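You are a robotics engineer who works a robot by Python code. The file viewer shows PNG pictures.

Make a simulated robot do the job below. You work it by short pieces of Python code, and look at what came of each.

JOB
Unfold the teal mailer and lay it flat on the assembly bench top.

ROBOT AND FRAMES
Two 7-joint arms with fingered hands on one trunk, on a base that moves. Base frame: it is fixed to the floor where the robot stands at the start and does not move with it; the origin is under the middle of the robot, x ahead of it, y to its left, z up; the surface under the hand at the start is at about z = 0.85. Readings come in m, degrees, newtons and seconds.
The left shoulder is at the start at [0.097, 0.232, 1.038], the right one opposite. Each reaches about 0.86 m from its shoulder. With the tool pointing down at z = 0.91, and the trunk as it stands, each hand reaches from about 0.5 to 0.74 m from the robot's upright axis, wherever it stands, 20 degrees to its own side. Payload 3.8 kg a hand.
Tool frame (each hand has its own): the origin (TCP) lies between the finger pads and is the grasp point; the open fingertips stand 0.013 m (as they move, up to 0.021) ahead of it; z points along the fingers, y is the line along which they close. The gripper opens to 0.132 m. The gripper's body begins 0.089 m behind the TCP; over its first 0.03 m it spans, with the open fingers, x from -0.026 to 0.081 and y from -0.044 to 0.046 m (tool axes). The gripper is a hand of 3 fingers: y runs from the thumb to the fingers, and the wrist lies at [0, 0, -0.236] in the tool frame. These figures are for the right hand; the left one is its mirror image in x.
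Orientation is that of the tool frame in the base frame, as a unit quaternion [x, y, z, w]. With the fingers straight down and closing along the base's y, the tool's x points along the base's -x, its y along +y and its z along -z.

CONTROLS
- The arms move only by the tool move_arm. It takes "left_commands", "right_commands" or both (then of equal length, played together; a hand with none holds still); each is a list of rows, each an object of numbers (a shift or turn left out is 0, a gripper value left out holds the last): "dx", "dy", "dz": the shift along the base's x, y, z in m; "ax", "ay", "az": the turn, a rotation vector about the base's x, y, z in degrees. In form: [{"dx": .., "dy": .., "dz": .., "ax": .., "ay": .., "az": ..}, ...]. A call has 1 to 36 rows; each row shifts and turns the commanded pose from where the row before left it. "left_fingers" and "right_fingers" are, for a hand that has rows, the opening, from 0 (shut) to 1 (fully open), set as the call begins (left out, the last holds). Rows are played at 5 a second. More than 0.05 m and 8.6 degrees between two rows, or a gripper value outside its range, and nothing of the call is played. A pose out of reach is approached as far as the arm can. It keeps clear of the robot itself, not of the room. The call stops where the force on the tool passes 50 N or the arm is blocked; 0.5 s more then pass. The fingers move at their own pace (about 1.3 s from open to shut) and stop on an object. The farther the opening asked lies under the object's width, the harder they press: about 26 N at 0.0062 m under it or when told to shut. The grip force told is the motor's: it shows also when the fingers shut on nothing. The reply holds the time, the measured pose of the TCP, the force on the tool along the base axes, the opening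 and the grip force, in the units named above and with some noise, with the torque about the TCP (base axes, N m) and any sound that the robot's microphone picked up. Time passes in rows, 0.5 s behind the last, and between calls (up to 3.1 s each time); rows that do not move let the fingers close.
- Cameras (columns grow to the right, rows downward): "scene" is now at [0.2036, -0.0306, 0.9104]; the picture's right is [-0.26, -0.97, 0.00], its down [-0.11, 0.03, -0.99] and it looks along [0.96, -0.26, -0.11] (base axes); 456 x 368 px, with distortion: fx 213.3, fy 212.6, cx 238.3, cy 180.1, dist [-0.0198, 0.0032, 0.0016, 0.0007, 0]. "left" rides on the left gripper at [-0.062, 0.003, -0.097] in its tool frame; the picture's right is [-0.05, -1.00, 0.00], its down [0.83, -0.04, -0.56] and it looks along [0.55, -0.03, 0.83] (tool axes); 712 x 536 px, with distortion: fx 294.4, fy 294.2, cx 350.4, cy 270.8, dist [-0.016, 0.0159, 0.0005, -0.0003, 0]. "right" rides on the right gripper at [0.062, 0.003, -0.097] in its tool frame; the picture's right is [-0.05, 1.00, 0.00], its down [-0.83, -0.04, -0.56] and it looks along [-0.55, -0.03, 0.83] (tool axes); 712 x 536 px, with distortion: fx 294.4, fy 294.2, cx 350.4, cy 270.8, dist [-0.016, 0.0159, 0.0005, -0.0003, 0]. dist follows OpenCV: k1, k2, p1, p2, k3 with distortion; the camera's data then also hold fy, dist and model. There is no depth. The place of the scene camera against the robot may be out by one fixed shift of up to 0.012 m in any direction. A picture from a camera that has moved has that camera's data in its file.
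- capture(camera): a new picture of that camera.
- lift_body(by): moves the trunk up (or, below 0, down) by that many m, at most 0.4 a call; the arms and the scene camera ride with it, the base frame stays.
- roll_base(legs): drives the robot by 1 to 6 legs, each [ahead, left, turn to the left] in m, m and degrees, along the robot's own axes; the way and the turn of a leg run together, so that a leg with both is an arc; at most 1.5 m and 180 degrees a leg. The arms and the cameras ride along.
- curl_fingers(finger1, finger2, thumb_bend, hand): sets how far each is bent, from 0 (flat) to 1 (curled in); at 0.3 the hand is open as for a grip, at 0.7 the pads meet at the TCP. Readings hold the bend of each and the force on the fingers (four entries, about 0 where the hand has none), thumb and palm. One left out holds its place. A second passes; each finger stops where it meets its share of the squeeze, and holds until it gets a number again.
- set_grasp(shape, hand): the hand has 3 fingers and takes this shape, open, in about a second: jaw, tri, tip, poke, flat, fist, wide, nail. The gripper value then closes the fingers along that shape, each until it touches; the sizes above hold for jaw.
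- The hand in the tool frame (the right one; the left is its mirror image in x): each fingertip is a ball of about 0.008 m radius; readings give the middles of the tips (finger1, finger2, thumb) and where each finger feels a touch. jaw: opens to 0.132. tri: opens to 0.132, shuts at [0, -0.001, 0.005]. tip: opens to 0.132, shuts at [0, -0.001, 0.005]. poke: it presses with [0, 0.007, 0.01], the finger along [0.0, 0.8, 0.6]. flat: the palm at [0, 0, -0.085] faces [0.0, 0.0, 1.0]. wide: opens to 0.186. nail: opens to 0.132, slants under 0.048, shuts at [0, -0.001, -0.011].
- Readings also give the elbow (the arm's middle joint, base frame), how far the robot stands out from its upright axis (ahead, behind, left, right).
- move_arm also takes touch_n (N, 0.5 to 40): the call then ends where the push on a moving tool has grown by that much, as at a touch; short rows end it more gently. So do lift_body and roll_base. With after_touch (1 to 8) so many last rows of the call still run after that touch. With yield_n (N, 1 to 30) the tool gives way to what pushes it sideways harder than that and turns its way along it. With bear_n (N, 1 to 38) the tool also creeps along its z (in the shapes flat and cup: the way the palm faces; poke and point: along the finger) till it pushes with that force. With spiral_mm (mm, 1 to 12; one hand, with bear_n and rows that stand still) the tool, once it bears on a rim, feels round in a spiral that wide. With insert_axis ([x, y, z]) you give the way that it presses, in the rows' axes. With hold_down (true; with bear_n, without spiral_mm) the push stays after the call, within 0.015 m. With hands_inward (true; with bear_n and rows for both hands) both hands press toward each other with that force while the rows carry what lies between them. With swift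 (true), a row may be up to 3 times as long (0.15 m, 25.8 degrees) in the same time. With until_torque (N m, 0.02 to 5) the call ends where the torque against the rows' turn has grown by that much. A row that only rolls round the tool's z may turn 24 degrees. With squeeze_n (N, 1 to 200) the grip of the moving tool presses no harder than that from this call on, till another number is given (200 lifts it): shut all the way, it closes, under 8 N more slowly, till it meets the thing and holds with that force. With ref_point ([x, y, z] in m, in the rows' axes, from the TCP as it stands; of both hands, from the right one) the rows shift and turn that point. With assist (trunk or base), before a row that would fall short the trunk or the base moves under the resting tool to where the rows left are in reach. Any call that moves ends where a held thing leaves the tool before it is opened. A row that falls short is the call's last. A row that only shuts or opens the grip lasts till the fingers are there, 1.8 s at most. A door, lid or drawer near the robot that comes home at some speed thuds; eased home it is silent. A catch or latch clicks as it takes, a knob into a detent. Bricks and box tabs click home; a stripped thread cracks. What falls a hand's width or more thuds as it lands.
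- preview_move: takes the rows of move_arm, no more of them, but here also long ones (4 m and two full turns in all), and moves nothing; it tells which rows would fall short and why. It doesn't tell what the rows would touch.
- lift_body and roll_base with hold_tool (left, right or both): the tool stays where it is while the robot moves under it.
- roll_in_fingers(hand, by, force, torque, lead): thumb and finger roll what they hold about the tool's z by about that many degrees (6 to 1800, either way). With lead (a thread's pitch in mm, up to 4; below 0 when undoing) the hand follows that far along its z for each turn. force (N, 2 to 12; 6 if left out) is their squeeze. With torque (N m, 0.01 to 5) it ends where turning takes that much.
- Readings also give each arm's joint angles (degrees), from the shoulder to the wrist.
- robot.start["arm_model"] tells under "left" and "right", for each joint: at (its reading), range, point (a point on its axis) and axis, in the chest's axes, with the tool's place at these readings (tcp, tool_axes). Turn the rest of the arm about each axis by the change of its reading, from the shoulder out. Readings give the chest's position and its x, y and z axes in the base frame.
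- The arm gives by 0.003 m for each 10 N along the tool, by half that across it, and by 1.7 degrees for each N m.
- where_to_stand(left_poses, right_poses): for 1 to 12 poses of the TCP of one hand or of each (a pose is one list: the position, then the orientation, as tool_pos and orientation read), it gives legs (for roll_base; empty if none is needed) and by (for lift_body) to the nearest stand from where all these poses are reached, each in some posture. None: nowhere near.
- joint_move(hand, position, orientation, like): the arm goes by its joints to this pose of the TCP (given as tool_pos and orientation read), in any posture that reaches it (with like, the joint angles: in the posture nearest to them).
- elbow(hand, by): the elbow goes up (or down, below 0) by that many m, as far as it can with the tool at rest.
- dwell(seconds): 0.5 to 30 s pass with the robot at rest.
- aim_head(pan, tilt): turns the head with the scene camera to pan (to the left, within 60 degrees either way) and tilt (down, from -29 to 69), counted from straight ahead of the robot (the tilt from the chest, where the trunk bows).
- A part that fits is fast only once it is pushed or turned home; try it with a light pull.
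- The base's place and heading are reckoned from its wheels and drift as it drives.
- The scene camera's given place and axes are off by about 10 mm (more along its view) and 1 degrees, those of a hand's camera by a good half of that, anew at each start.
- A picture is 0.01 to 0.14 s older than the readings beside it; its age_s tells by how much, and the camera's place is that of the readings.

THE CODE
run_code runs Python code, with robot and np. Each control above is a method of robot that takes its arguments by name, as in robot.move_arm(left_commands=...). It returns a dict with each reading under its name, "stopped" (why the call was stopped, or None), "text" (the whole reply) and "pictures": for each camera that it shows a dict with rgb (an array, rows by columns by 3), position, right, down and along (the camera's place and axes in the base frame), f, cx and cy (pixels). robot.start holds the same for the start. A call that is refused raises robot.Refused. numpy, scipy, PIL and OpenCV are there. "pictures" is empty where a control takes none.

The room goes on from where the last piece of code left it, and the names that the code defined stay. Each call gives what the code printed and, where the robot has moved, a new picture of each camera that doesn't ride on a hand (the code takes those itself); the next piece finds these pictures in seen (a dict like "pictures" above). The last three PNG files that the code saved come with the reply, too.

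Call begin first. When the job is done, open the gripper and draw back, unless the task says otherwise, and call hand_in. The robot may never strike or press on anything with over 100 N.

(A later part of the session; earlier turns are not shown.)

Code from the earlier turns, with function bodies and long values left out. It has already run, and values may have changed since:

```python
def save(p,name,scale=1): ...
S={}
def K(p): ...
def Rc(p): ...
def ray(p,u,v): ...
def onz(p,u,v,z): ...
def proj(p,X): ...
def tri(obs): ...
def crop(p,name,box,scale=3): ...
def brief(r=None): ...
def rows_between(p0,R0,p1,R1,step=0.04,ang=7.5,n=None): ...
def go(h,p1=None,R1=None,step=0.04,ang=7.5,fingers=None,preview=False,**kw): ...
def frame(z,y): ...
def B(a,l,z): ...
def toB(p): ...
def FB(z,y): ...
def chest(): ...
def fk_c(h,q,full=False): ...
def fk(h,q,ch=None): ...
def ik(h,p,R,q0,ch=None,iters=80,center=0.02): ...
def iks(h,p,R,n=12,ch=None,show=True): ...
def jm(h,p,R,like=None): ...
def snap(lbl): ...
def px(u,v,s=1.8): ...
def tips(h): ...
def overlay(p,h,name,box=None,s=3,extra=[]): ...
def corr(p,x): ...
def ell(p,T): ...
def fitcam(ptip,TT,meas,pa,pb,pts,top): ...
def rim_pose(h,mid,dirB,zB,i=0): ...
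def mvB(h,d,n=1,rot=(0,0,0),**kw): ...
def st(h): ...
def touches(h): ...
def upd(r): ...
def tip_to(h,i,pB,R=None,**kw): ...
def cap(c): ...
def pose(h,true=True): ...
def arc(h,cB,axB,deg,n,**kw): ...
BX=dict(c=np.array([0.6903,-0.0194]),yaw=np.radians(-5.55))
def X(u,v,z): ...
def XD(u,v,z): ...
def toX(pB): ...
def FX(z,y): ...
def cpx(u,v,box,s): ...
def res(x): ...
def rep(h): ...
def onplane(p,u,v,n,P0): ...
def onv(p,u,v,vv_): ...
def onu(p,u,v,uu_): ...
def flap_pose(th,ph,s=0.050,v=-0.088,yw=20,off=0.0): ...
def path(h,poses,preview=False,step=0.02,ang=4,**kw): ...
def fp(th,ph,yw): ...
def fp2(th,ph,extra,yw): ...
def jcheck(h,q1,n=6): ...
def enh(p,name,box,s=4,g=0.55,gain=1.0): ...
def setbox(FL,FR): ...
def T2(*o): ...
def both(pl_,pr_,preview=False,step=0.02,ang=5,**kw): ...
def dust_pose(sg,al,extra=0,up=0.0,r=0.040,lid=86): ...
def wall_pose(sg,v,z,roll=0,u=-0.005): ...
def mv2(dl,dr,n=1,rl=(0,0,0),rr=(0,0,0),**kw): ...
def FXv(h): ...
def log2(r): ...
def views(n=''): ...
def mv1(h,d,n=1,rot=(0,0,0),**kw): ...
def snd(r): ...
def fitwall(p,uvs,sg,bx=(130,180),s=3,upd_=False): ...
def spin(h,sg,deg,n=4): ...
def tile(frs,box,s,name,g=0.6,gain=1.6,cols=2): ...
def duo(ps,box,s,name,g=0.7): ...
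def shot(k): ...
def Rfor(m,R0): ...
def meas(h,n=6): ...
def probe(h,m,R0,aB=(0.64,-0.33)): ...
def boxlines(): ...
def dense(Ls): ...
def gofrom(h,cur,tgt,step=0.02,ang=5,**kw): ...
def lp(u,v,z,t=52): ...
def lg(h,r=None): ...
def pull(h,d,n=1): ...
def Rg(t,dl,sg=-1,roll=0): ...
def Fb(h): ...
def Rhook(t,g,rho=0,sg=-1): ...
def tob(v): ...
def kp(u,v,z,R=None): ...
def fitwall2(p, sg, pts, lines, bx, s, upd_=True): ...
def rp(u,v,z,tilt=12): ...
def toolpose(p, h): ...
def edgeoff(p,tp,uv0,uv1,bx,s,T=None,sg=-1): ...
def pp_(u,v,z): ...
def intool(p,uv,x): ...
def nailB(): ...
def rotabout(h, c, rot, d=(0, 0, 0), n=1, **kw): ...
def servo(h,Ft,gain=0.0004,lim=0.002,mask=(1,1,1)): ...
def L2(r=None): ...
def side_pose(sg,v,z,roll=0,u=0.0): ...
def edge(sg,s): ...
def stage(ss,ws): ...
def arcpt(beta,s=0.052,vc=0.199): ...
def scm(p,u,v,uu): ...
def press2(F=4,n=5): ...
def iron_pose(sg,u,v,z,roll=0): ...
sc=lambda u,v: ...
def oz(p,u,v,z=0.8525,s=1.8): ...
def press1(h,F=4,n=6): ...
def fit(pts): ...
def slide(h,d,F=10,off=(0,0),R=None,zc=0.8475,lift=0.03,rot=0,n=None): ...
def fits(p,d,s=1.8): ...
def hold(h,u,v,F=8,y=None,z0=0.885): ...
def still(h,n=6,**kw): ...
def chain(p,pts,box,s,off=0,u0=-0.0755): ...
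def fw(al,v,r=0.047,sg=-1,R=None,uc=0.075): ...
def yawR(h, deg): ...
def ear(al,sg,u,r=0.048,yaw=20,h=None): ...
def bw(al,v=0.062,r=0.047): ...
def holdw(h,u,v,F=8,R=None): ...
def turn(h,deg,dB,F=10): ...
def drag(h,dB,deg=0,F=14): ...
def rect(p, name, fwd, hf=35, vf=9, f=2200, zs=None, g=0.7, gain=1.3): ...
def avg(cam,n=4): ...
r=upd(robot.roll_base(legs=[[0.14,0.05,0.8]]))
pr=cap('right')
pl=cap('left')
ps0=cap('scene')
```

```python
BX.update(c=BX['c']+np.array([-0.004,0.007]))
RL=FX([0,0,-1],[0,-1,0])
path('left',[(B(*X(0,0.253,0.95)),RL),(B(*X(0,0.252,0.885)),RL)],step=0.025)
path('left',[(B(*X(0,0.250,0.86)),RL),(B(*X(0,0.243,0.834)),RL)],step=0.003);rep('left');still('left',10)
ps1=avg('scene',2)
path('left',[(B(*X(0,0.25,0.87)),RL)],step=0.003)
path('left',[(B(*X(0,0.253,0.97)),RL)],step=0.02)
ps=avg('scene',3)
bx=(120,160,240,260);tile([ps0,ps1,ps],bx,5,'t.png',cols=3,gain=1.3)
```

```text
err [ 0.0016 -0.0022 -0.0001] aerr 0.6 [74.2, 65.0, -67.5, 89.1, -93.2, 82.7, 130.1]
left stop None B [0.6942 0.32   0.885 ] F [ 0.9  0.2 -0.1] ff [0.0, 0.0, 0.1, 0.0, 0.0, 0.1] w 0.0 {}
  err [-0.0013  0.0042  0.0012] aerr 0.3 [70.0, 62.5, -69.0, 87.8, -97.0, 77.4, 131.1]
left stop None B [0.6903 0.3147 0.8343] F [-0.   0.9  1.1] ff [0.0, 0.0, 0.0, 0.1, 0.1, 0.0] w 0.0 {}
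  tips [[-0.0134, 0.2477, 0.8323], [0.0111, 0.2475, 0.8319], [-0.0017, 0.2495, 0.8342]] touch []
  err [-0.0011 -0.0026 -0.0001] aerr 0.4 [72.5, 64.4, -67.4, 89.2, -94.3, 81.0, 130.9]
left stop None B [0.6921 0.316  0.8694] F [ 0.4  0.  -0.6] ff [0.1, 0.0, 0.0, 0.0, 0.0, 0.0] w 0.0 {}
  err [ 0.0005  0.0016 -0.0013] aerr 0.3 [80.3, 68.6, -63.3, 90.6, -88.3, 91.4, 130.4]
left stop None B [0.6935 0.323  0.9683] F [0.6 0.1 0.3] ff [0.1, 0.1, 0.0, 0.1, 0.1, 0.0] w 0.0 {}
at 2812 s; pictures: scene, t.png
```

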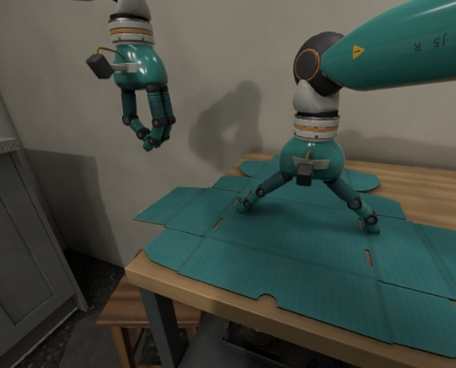

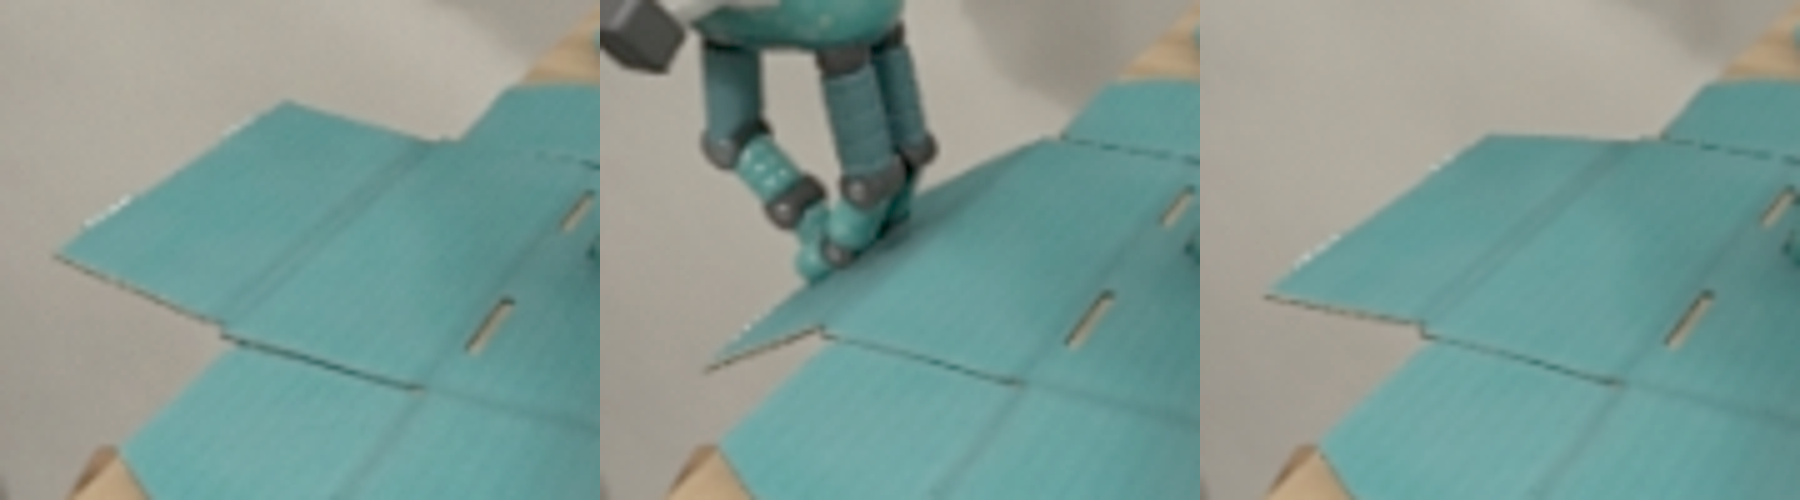

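```python
path('left',[(B(0.60,0.33,1.10),FB([0,0,-1],[-0.34,-0.94,0]))],step=0.03)
upd(robot.aim_head(pan=-5,tilt=32))
mv1('right',(0,0,0.02),n=2)
holdw('right',0.035,0.012,F=14)
drag('right',(0.0,-0.15),deg=-0.7)
mv1('right',(0,0,0.10),n=5)
path('right',[(B(0.64,-0.06,1.07),FB([0,0,-1],[0,1,0]))],step=0.03)
pr=cap('right');save(pr,'r.png',1.8)
```

```text
err [-0.0019 -0.0011 -0.0009] aerr 0.6 [88.5, 83.7, -55.5, 108.3, -73.7, 102.4, 117.8]
left stop None B [0.5995 0.3283 1.1004] F [0.2 0.7 0.2] ff [0.1, 0.0, 0.1, 0.0, 0.0, 0.0] w 0.0 {}
right stop None pos [ 0.7271 -0.1073  0.8627] err [ 0.     -0.0005  0.0007] aerr 0.4 F [-0.2, 1.2, 0.5] w 0.1853 0.2
right stop None pos [ 0.728  -0.1079  0.8463] err [ 0.001  -0.0011 -0.0007] aerr 0.4 F [0.1, -1.5, 2.7] w 0.1856 0.0
r F [-0.4 -0.8 14.4] ff [7.7, 1.6, 0.0, 0.0, 5.6, 0.0] w 0.1856 tc-T(box mm) [[-0.7, 0.3, -6.2], [-1.0, -0.7, -6.8], [-0.1, -0.3, -7.3]]  
r F [-0.4 -0.8 14.4] ff [7.7, 1.6, 0.0, 0.0, 5.6, 0.0] w 0.1856 tc-T(box mm) [[-0.7, 0.3, -6.2], [-1.0, -0.7, -6.8], [-0.1, -0.3, -7.3]]  
r F [ 0.1  4.1 12.2] ff [7.0, 0.6, 0.1, 0.1, 4.4, 0.1] w 0.1858 tc-T(box mm) [[-0.7, 0.1, -5.3], [-1.1, -1.1, -7.0], [-0.3, -0.0, -7.5]]  []
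r F [ 0.6  4.9 12. ] ff [7.3, 0.0, 0.1, 0.0, 5.2, 0.1] w 0.1861 tc-T(box mm) [[-0.6, -0.3, -5.0], None, [-0.7, -0.4, -7.5]]  []
[84.0, 33.1, -75.4, 69.5, -97.0, 80.2, 143.2] [0.19, 0.09, 0.04] [ 0.732  -0.0641  0.8454]
  err [ 0.0024  0.0019 -0.0027] aerr 0.4 [100.0, 46.5, -64.6, 95.2, -80.6, 99.9, 162.1]
right stop None B [ 0.6436 -0.0596  1.067 ] F [-0.3 -0.3 -0.3] ff [0.1, 0.0, 0.1, 0.0, 0.0, 0.0] w 0.1847 {}
at 2842 s; pictures: scene, r.png
```

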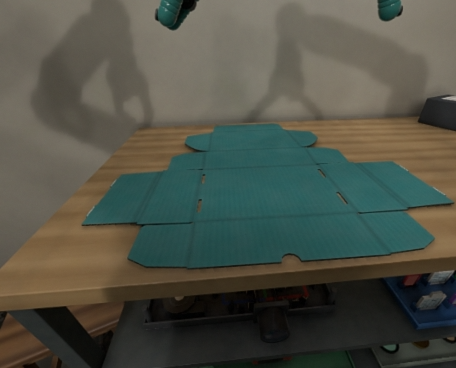

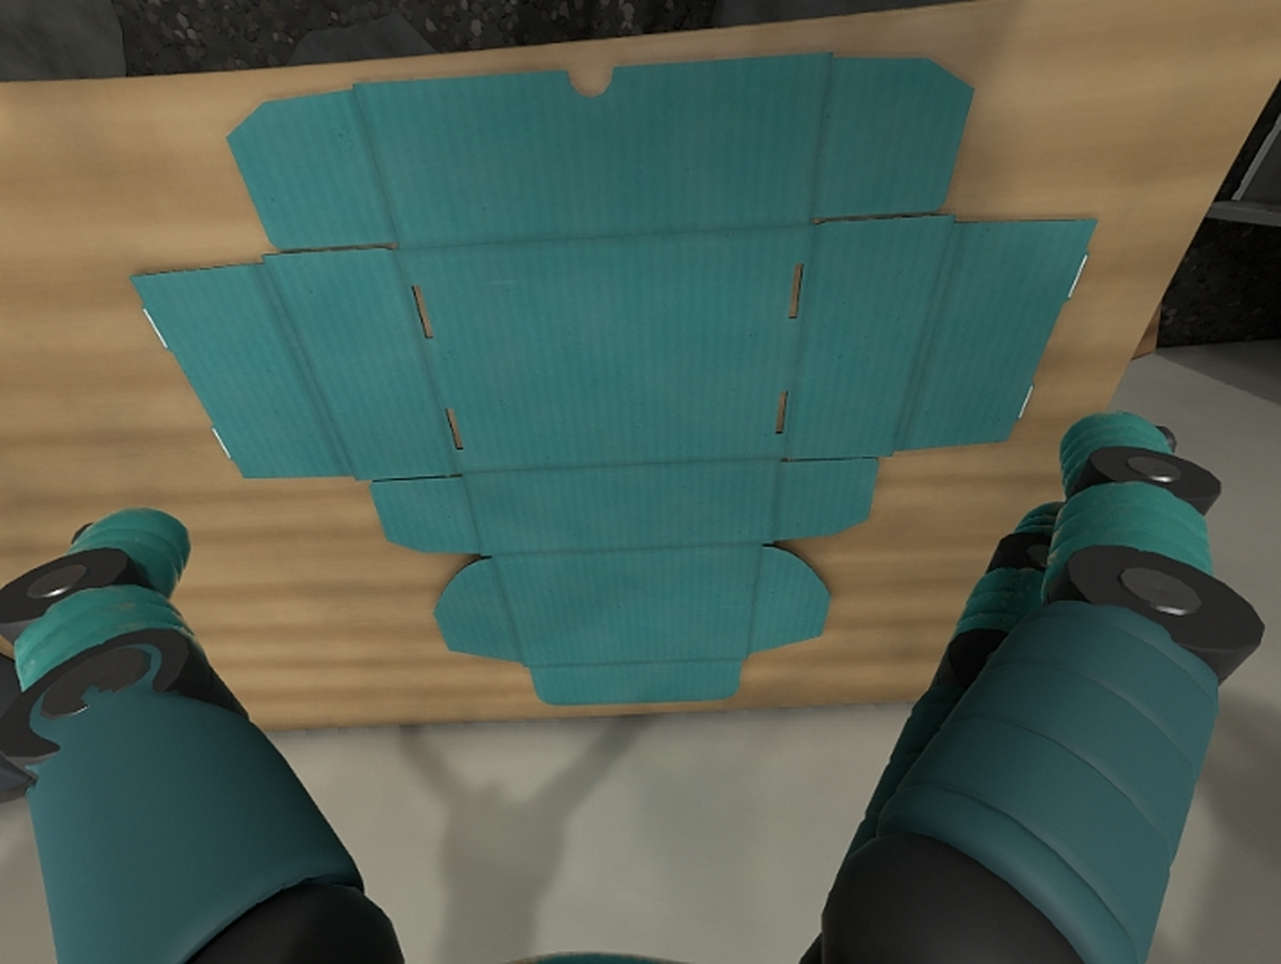

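```python
print('front',oz(pr,590,42,.85),oz(pr,560,71),'back',oz(pr,640,714,.85),oz(pr,640,702),'left',oz(pr,1178,270,.85),oz(pr,1088,265))
path('right',[(B(0.56,-0.32,1.16),FB([0,0,-1],[-0.5,0.866,0]))],step=0.03,ang=6)
upd(robot.set_grasp(shape='jaw',hand='right'))
path('left',[(B(0.57,0.30,1.16),FB([0,0,-1],[-0.34,-0.94,0]))],step=0.03);still('left',8,left_fingers=1.0)
r=upd(robot.roll_base(legs=[[-0.15,-0.05,0]]));print(r['stopped'],S['robot x, y, heading'])
r=upd(robot.lift_body(by=-0.21));print(r['stopped'],toB(pose('left')[0]),toB(pose('right')[0]))
upd(robot.aim_head(pan=0,tilt=0));upd(robot.dwell(seconds=20))
ps=avg('scene');print(toB(ps['position']));rect(ps,'v.png',(1,0,-0.02),hf=38,vf=8,f=1200)
```

```text
front [ 0.5391 -0.071   0.85  ] [ 0.5492 -0.0861  0.8525] back [ 1.0802 -0.0699  0.85  ] [ 1.0552 -0.0689  0.8525] left [0.6564 0.2521 0.85  ] [0.6501 0.1997 0.8525]
  err [ 0.0018 -0.0044 -0.0018] aerr 0.3 [94.7, 91.6, -54.6, 108.9, -66.3, 108.5, 105.2]
right stop None B [ 0.5646 -0.3223  1.1577] F [-0.4 -0.5  0.7] ff [0.0, 0.0, 0.0, 0.1, 0.1, 0.1] w 0.1847 {}
  err [-0.      0.0026  0.0029] aerr 0.4 [100.0, 83.2, -56.7, 109.1, -65.2, 108.7, 124.4]
left stop None B [0.5693 0.3021 1.1629] F [ 0.4 -0.5  0.7] ff [0.0, 0.0, 0.1, 0.0, 0.0, 0.1] w 0.0 {}
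None [0.0311, -0.0437, -14.4]
None [0.4258 0.2512 0.9532] [ 0.4174 -0.3724  0.9479]
[ 0.2333 -0.0422  0.8692]
at 2876 s; pictures: scene, v.png
```

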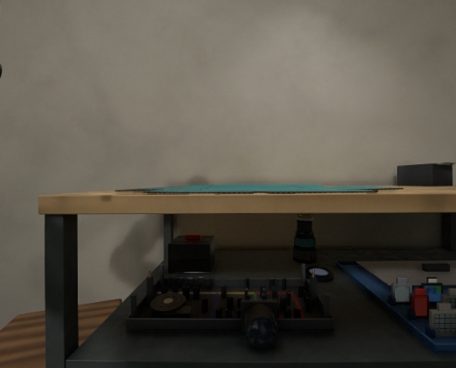

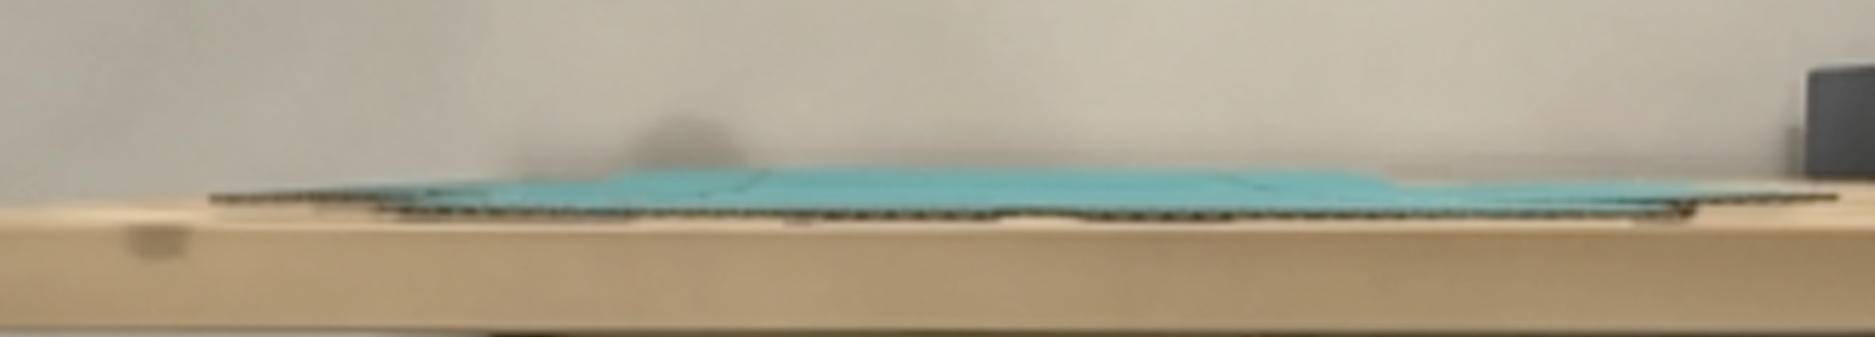

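```python
for i in range(2): upd(robot.dwell(seconds=30))
p2=avg('scene');tile([ps,p2],(100,170,415,205),6,'t.png',cols=1,gain=1.3)
r=upd(robot.lift_body(by=0.21));upd(robot.aim_head(pan=-5,tilt=25))
print(toB(pose('left')[0]),toB(pose('right')[0]),S['left_grip_width'],S['right_grip_width'],S['left_wrist_force'],S['right_wrist_force'])
ps=cap('scene');save(ps,'s.png',2.5)
```

```text
[0.4275 0.2511 1.1614] [ 0.4176 -0.3727  1.1569] 0.1312 0.1318 [-0.2, 0.4, 0.1] [-0.2, -0.2, 1.0]
at 2941 s; pictures: scene, t.png, s.png
```

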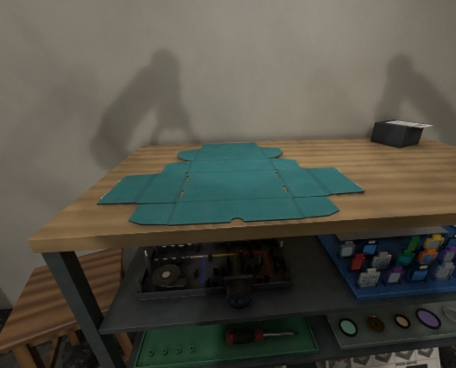

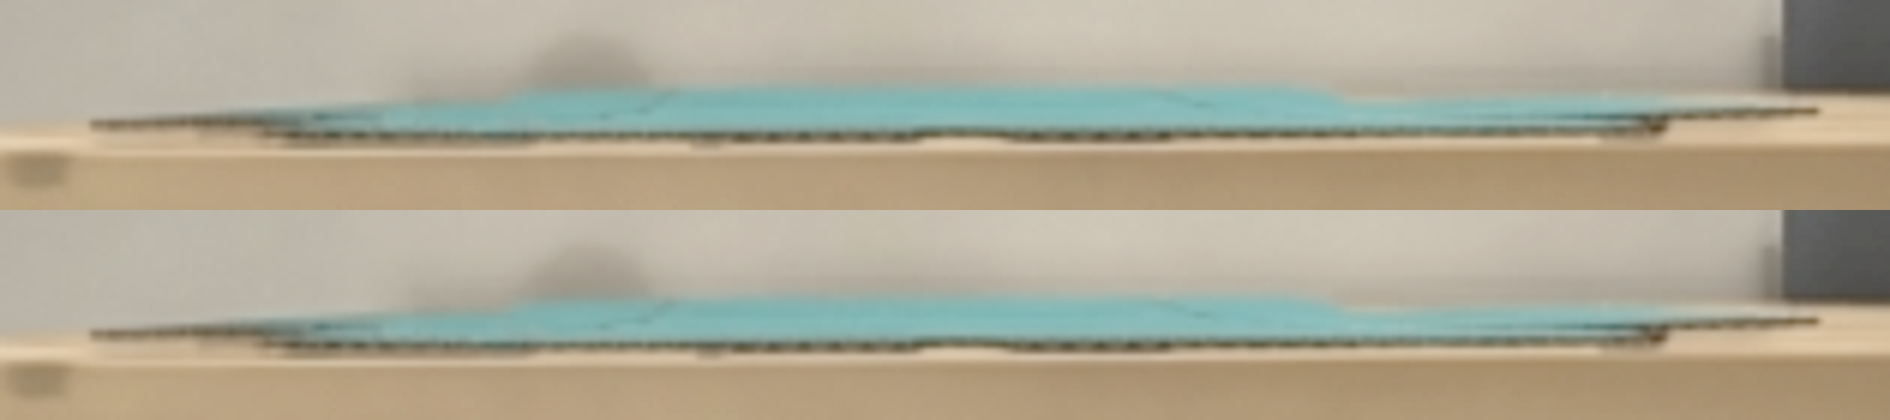

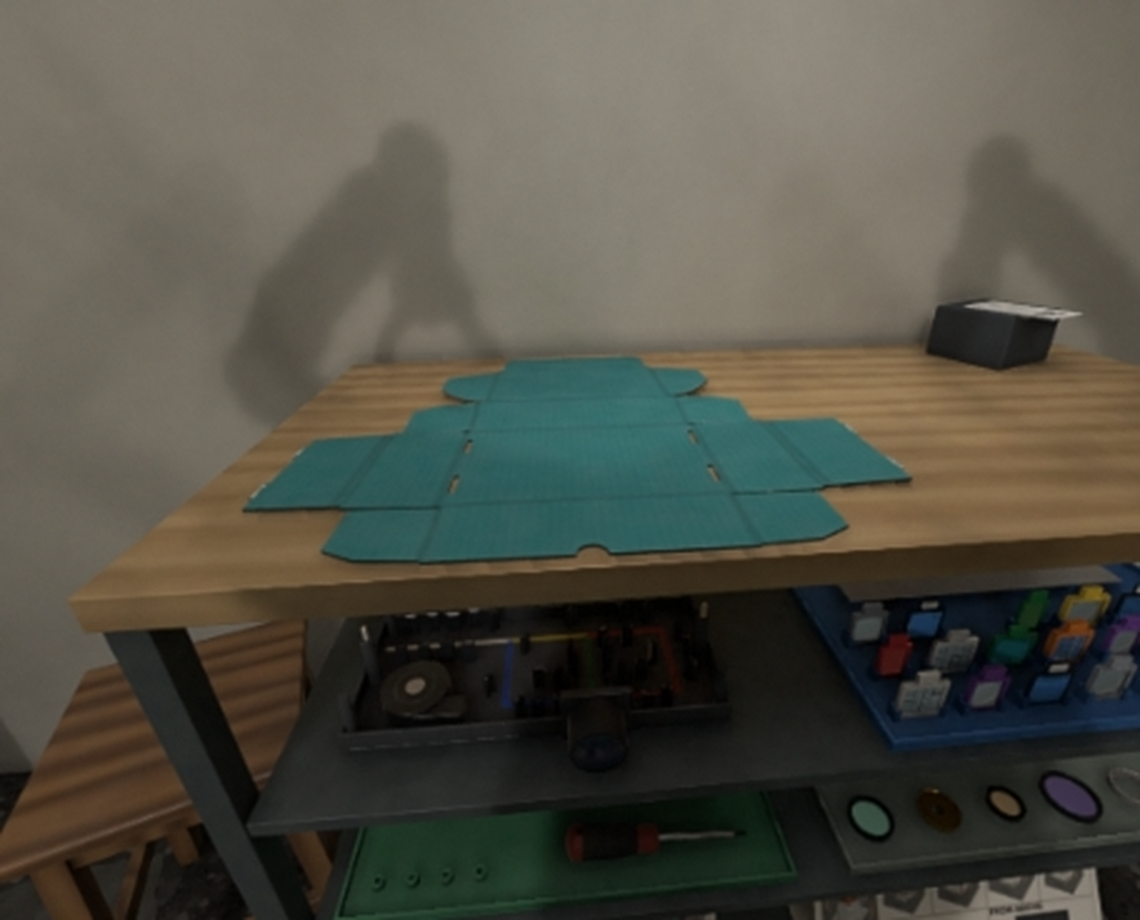

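Request:
hand_in()

```text
Handed in.
```

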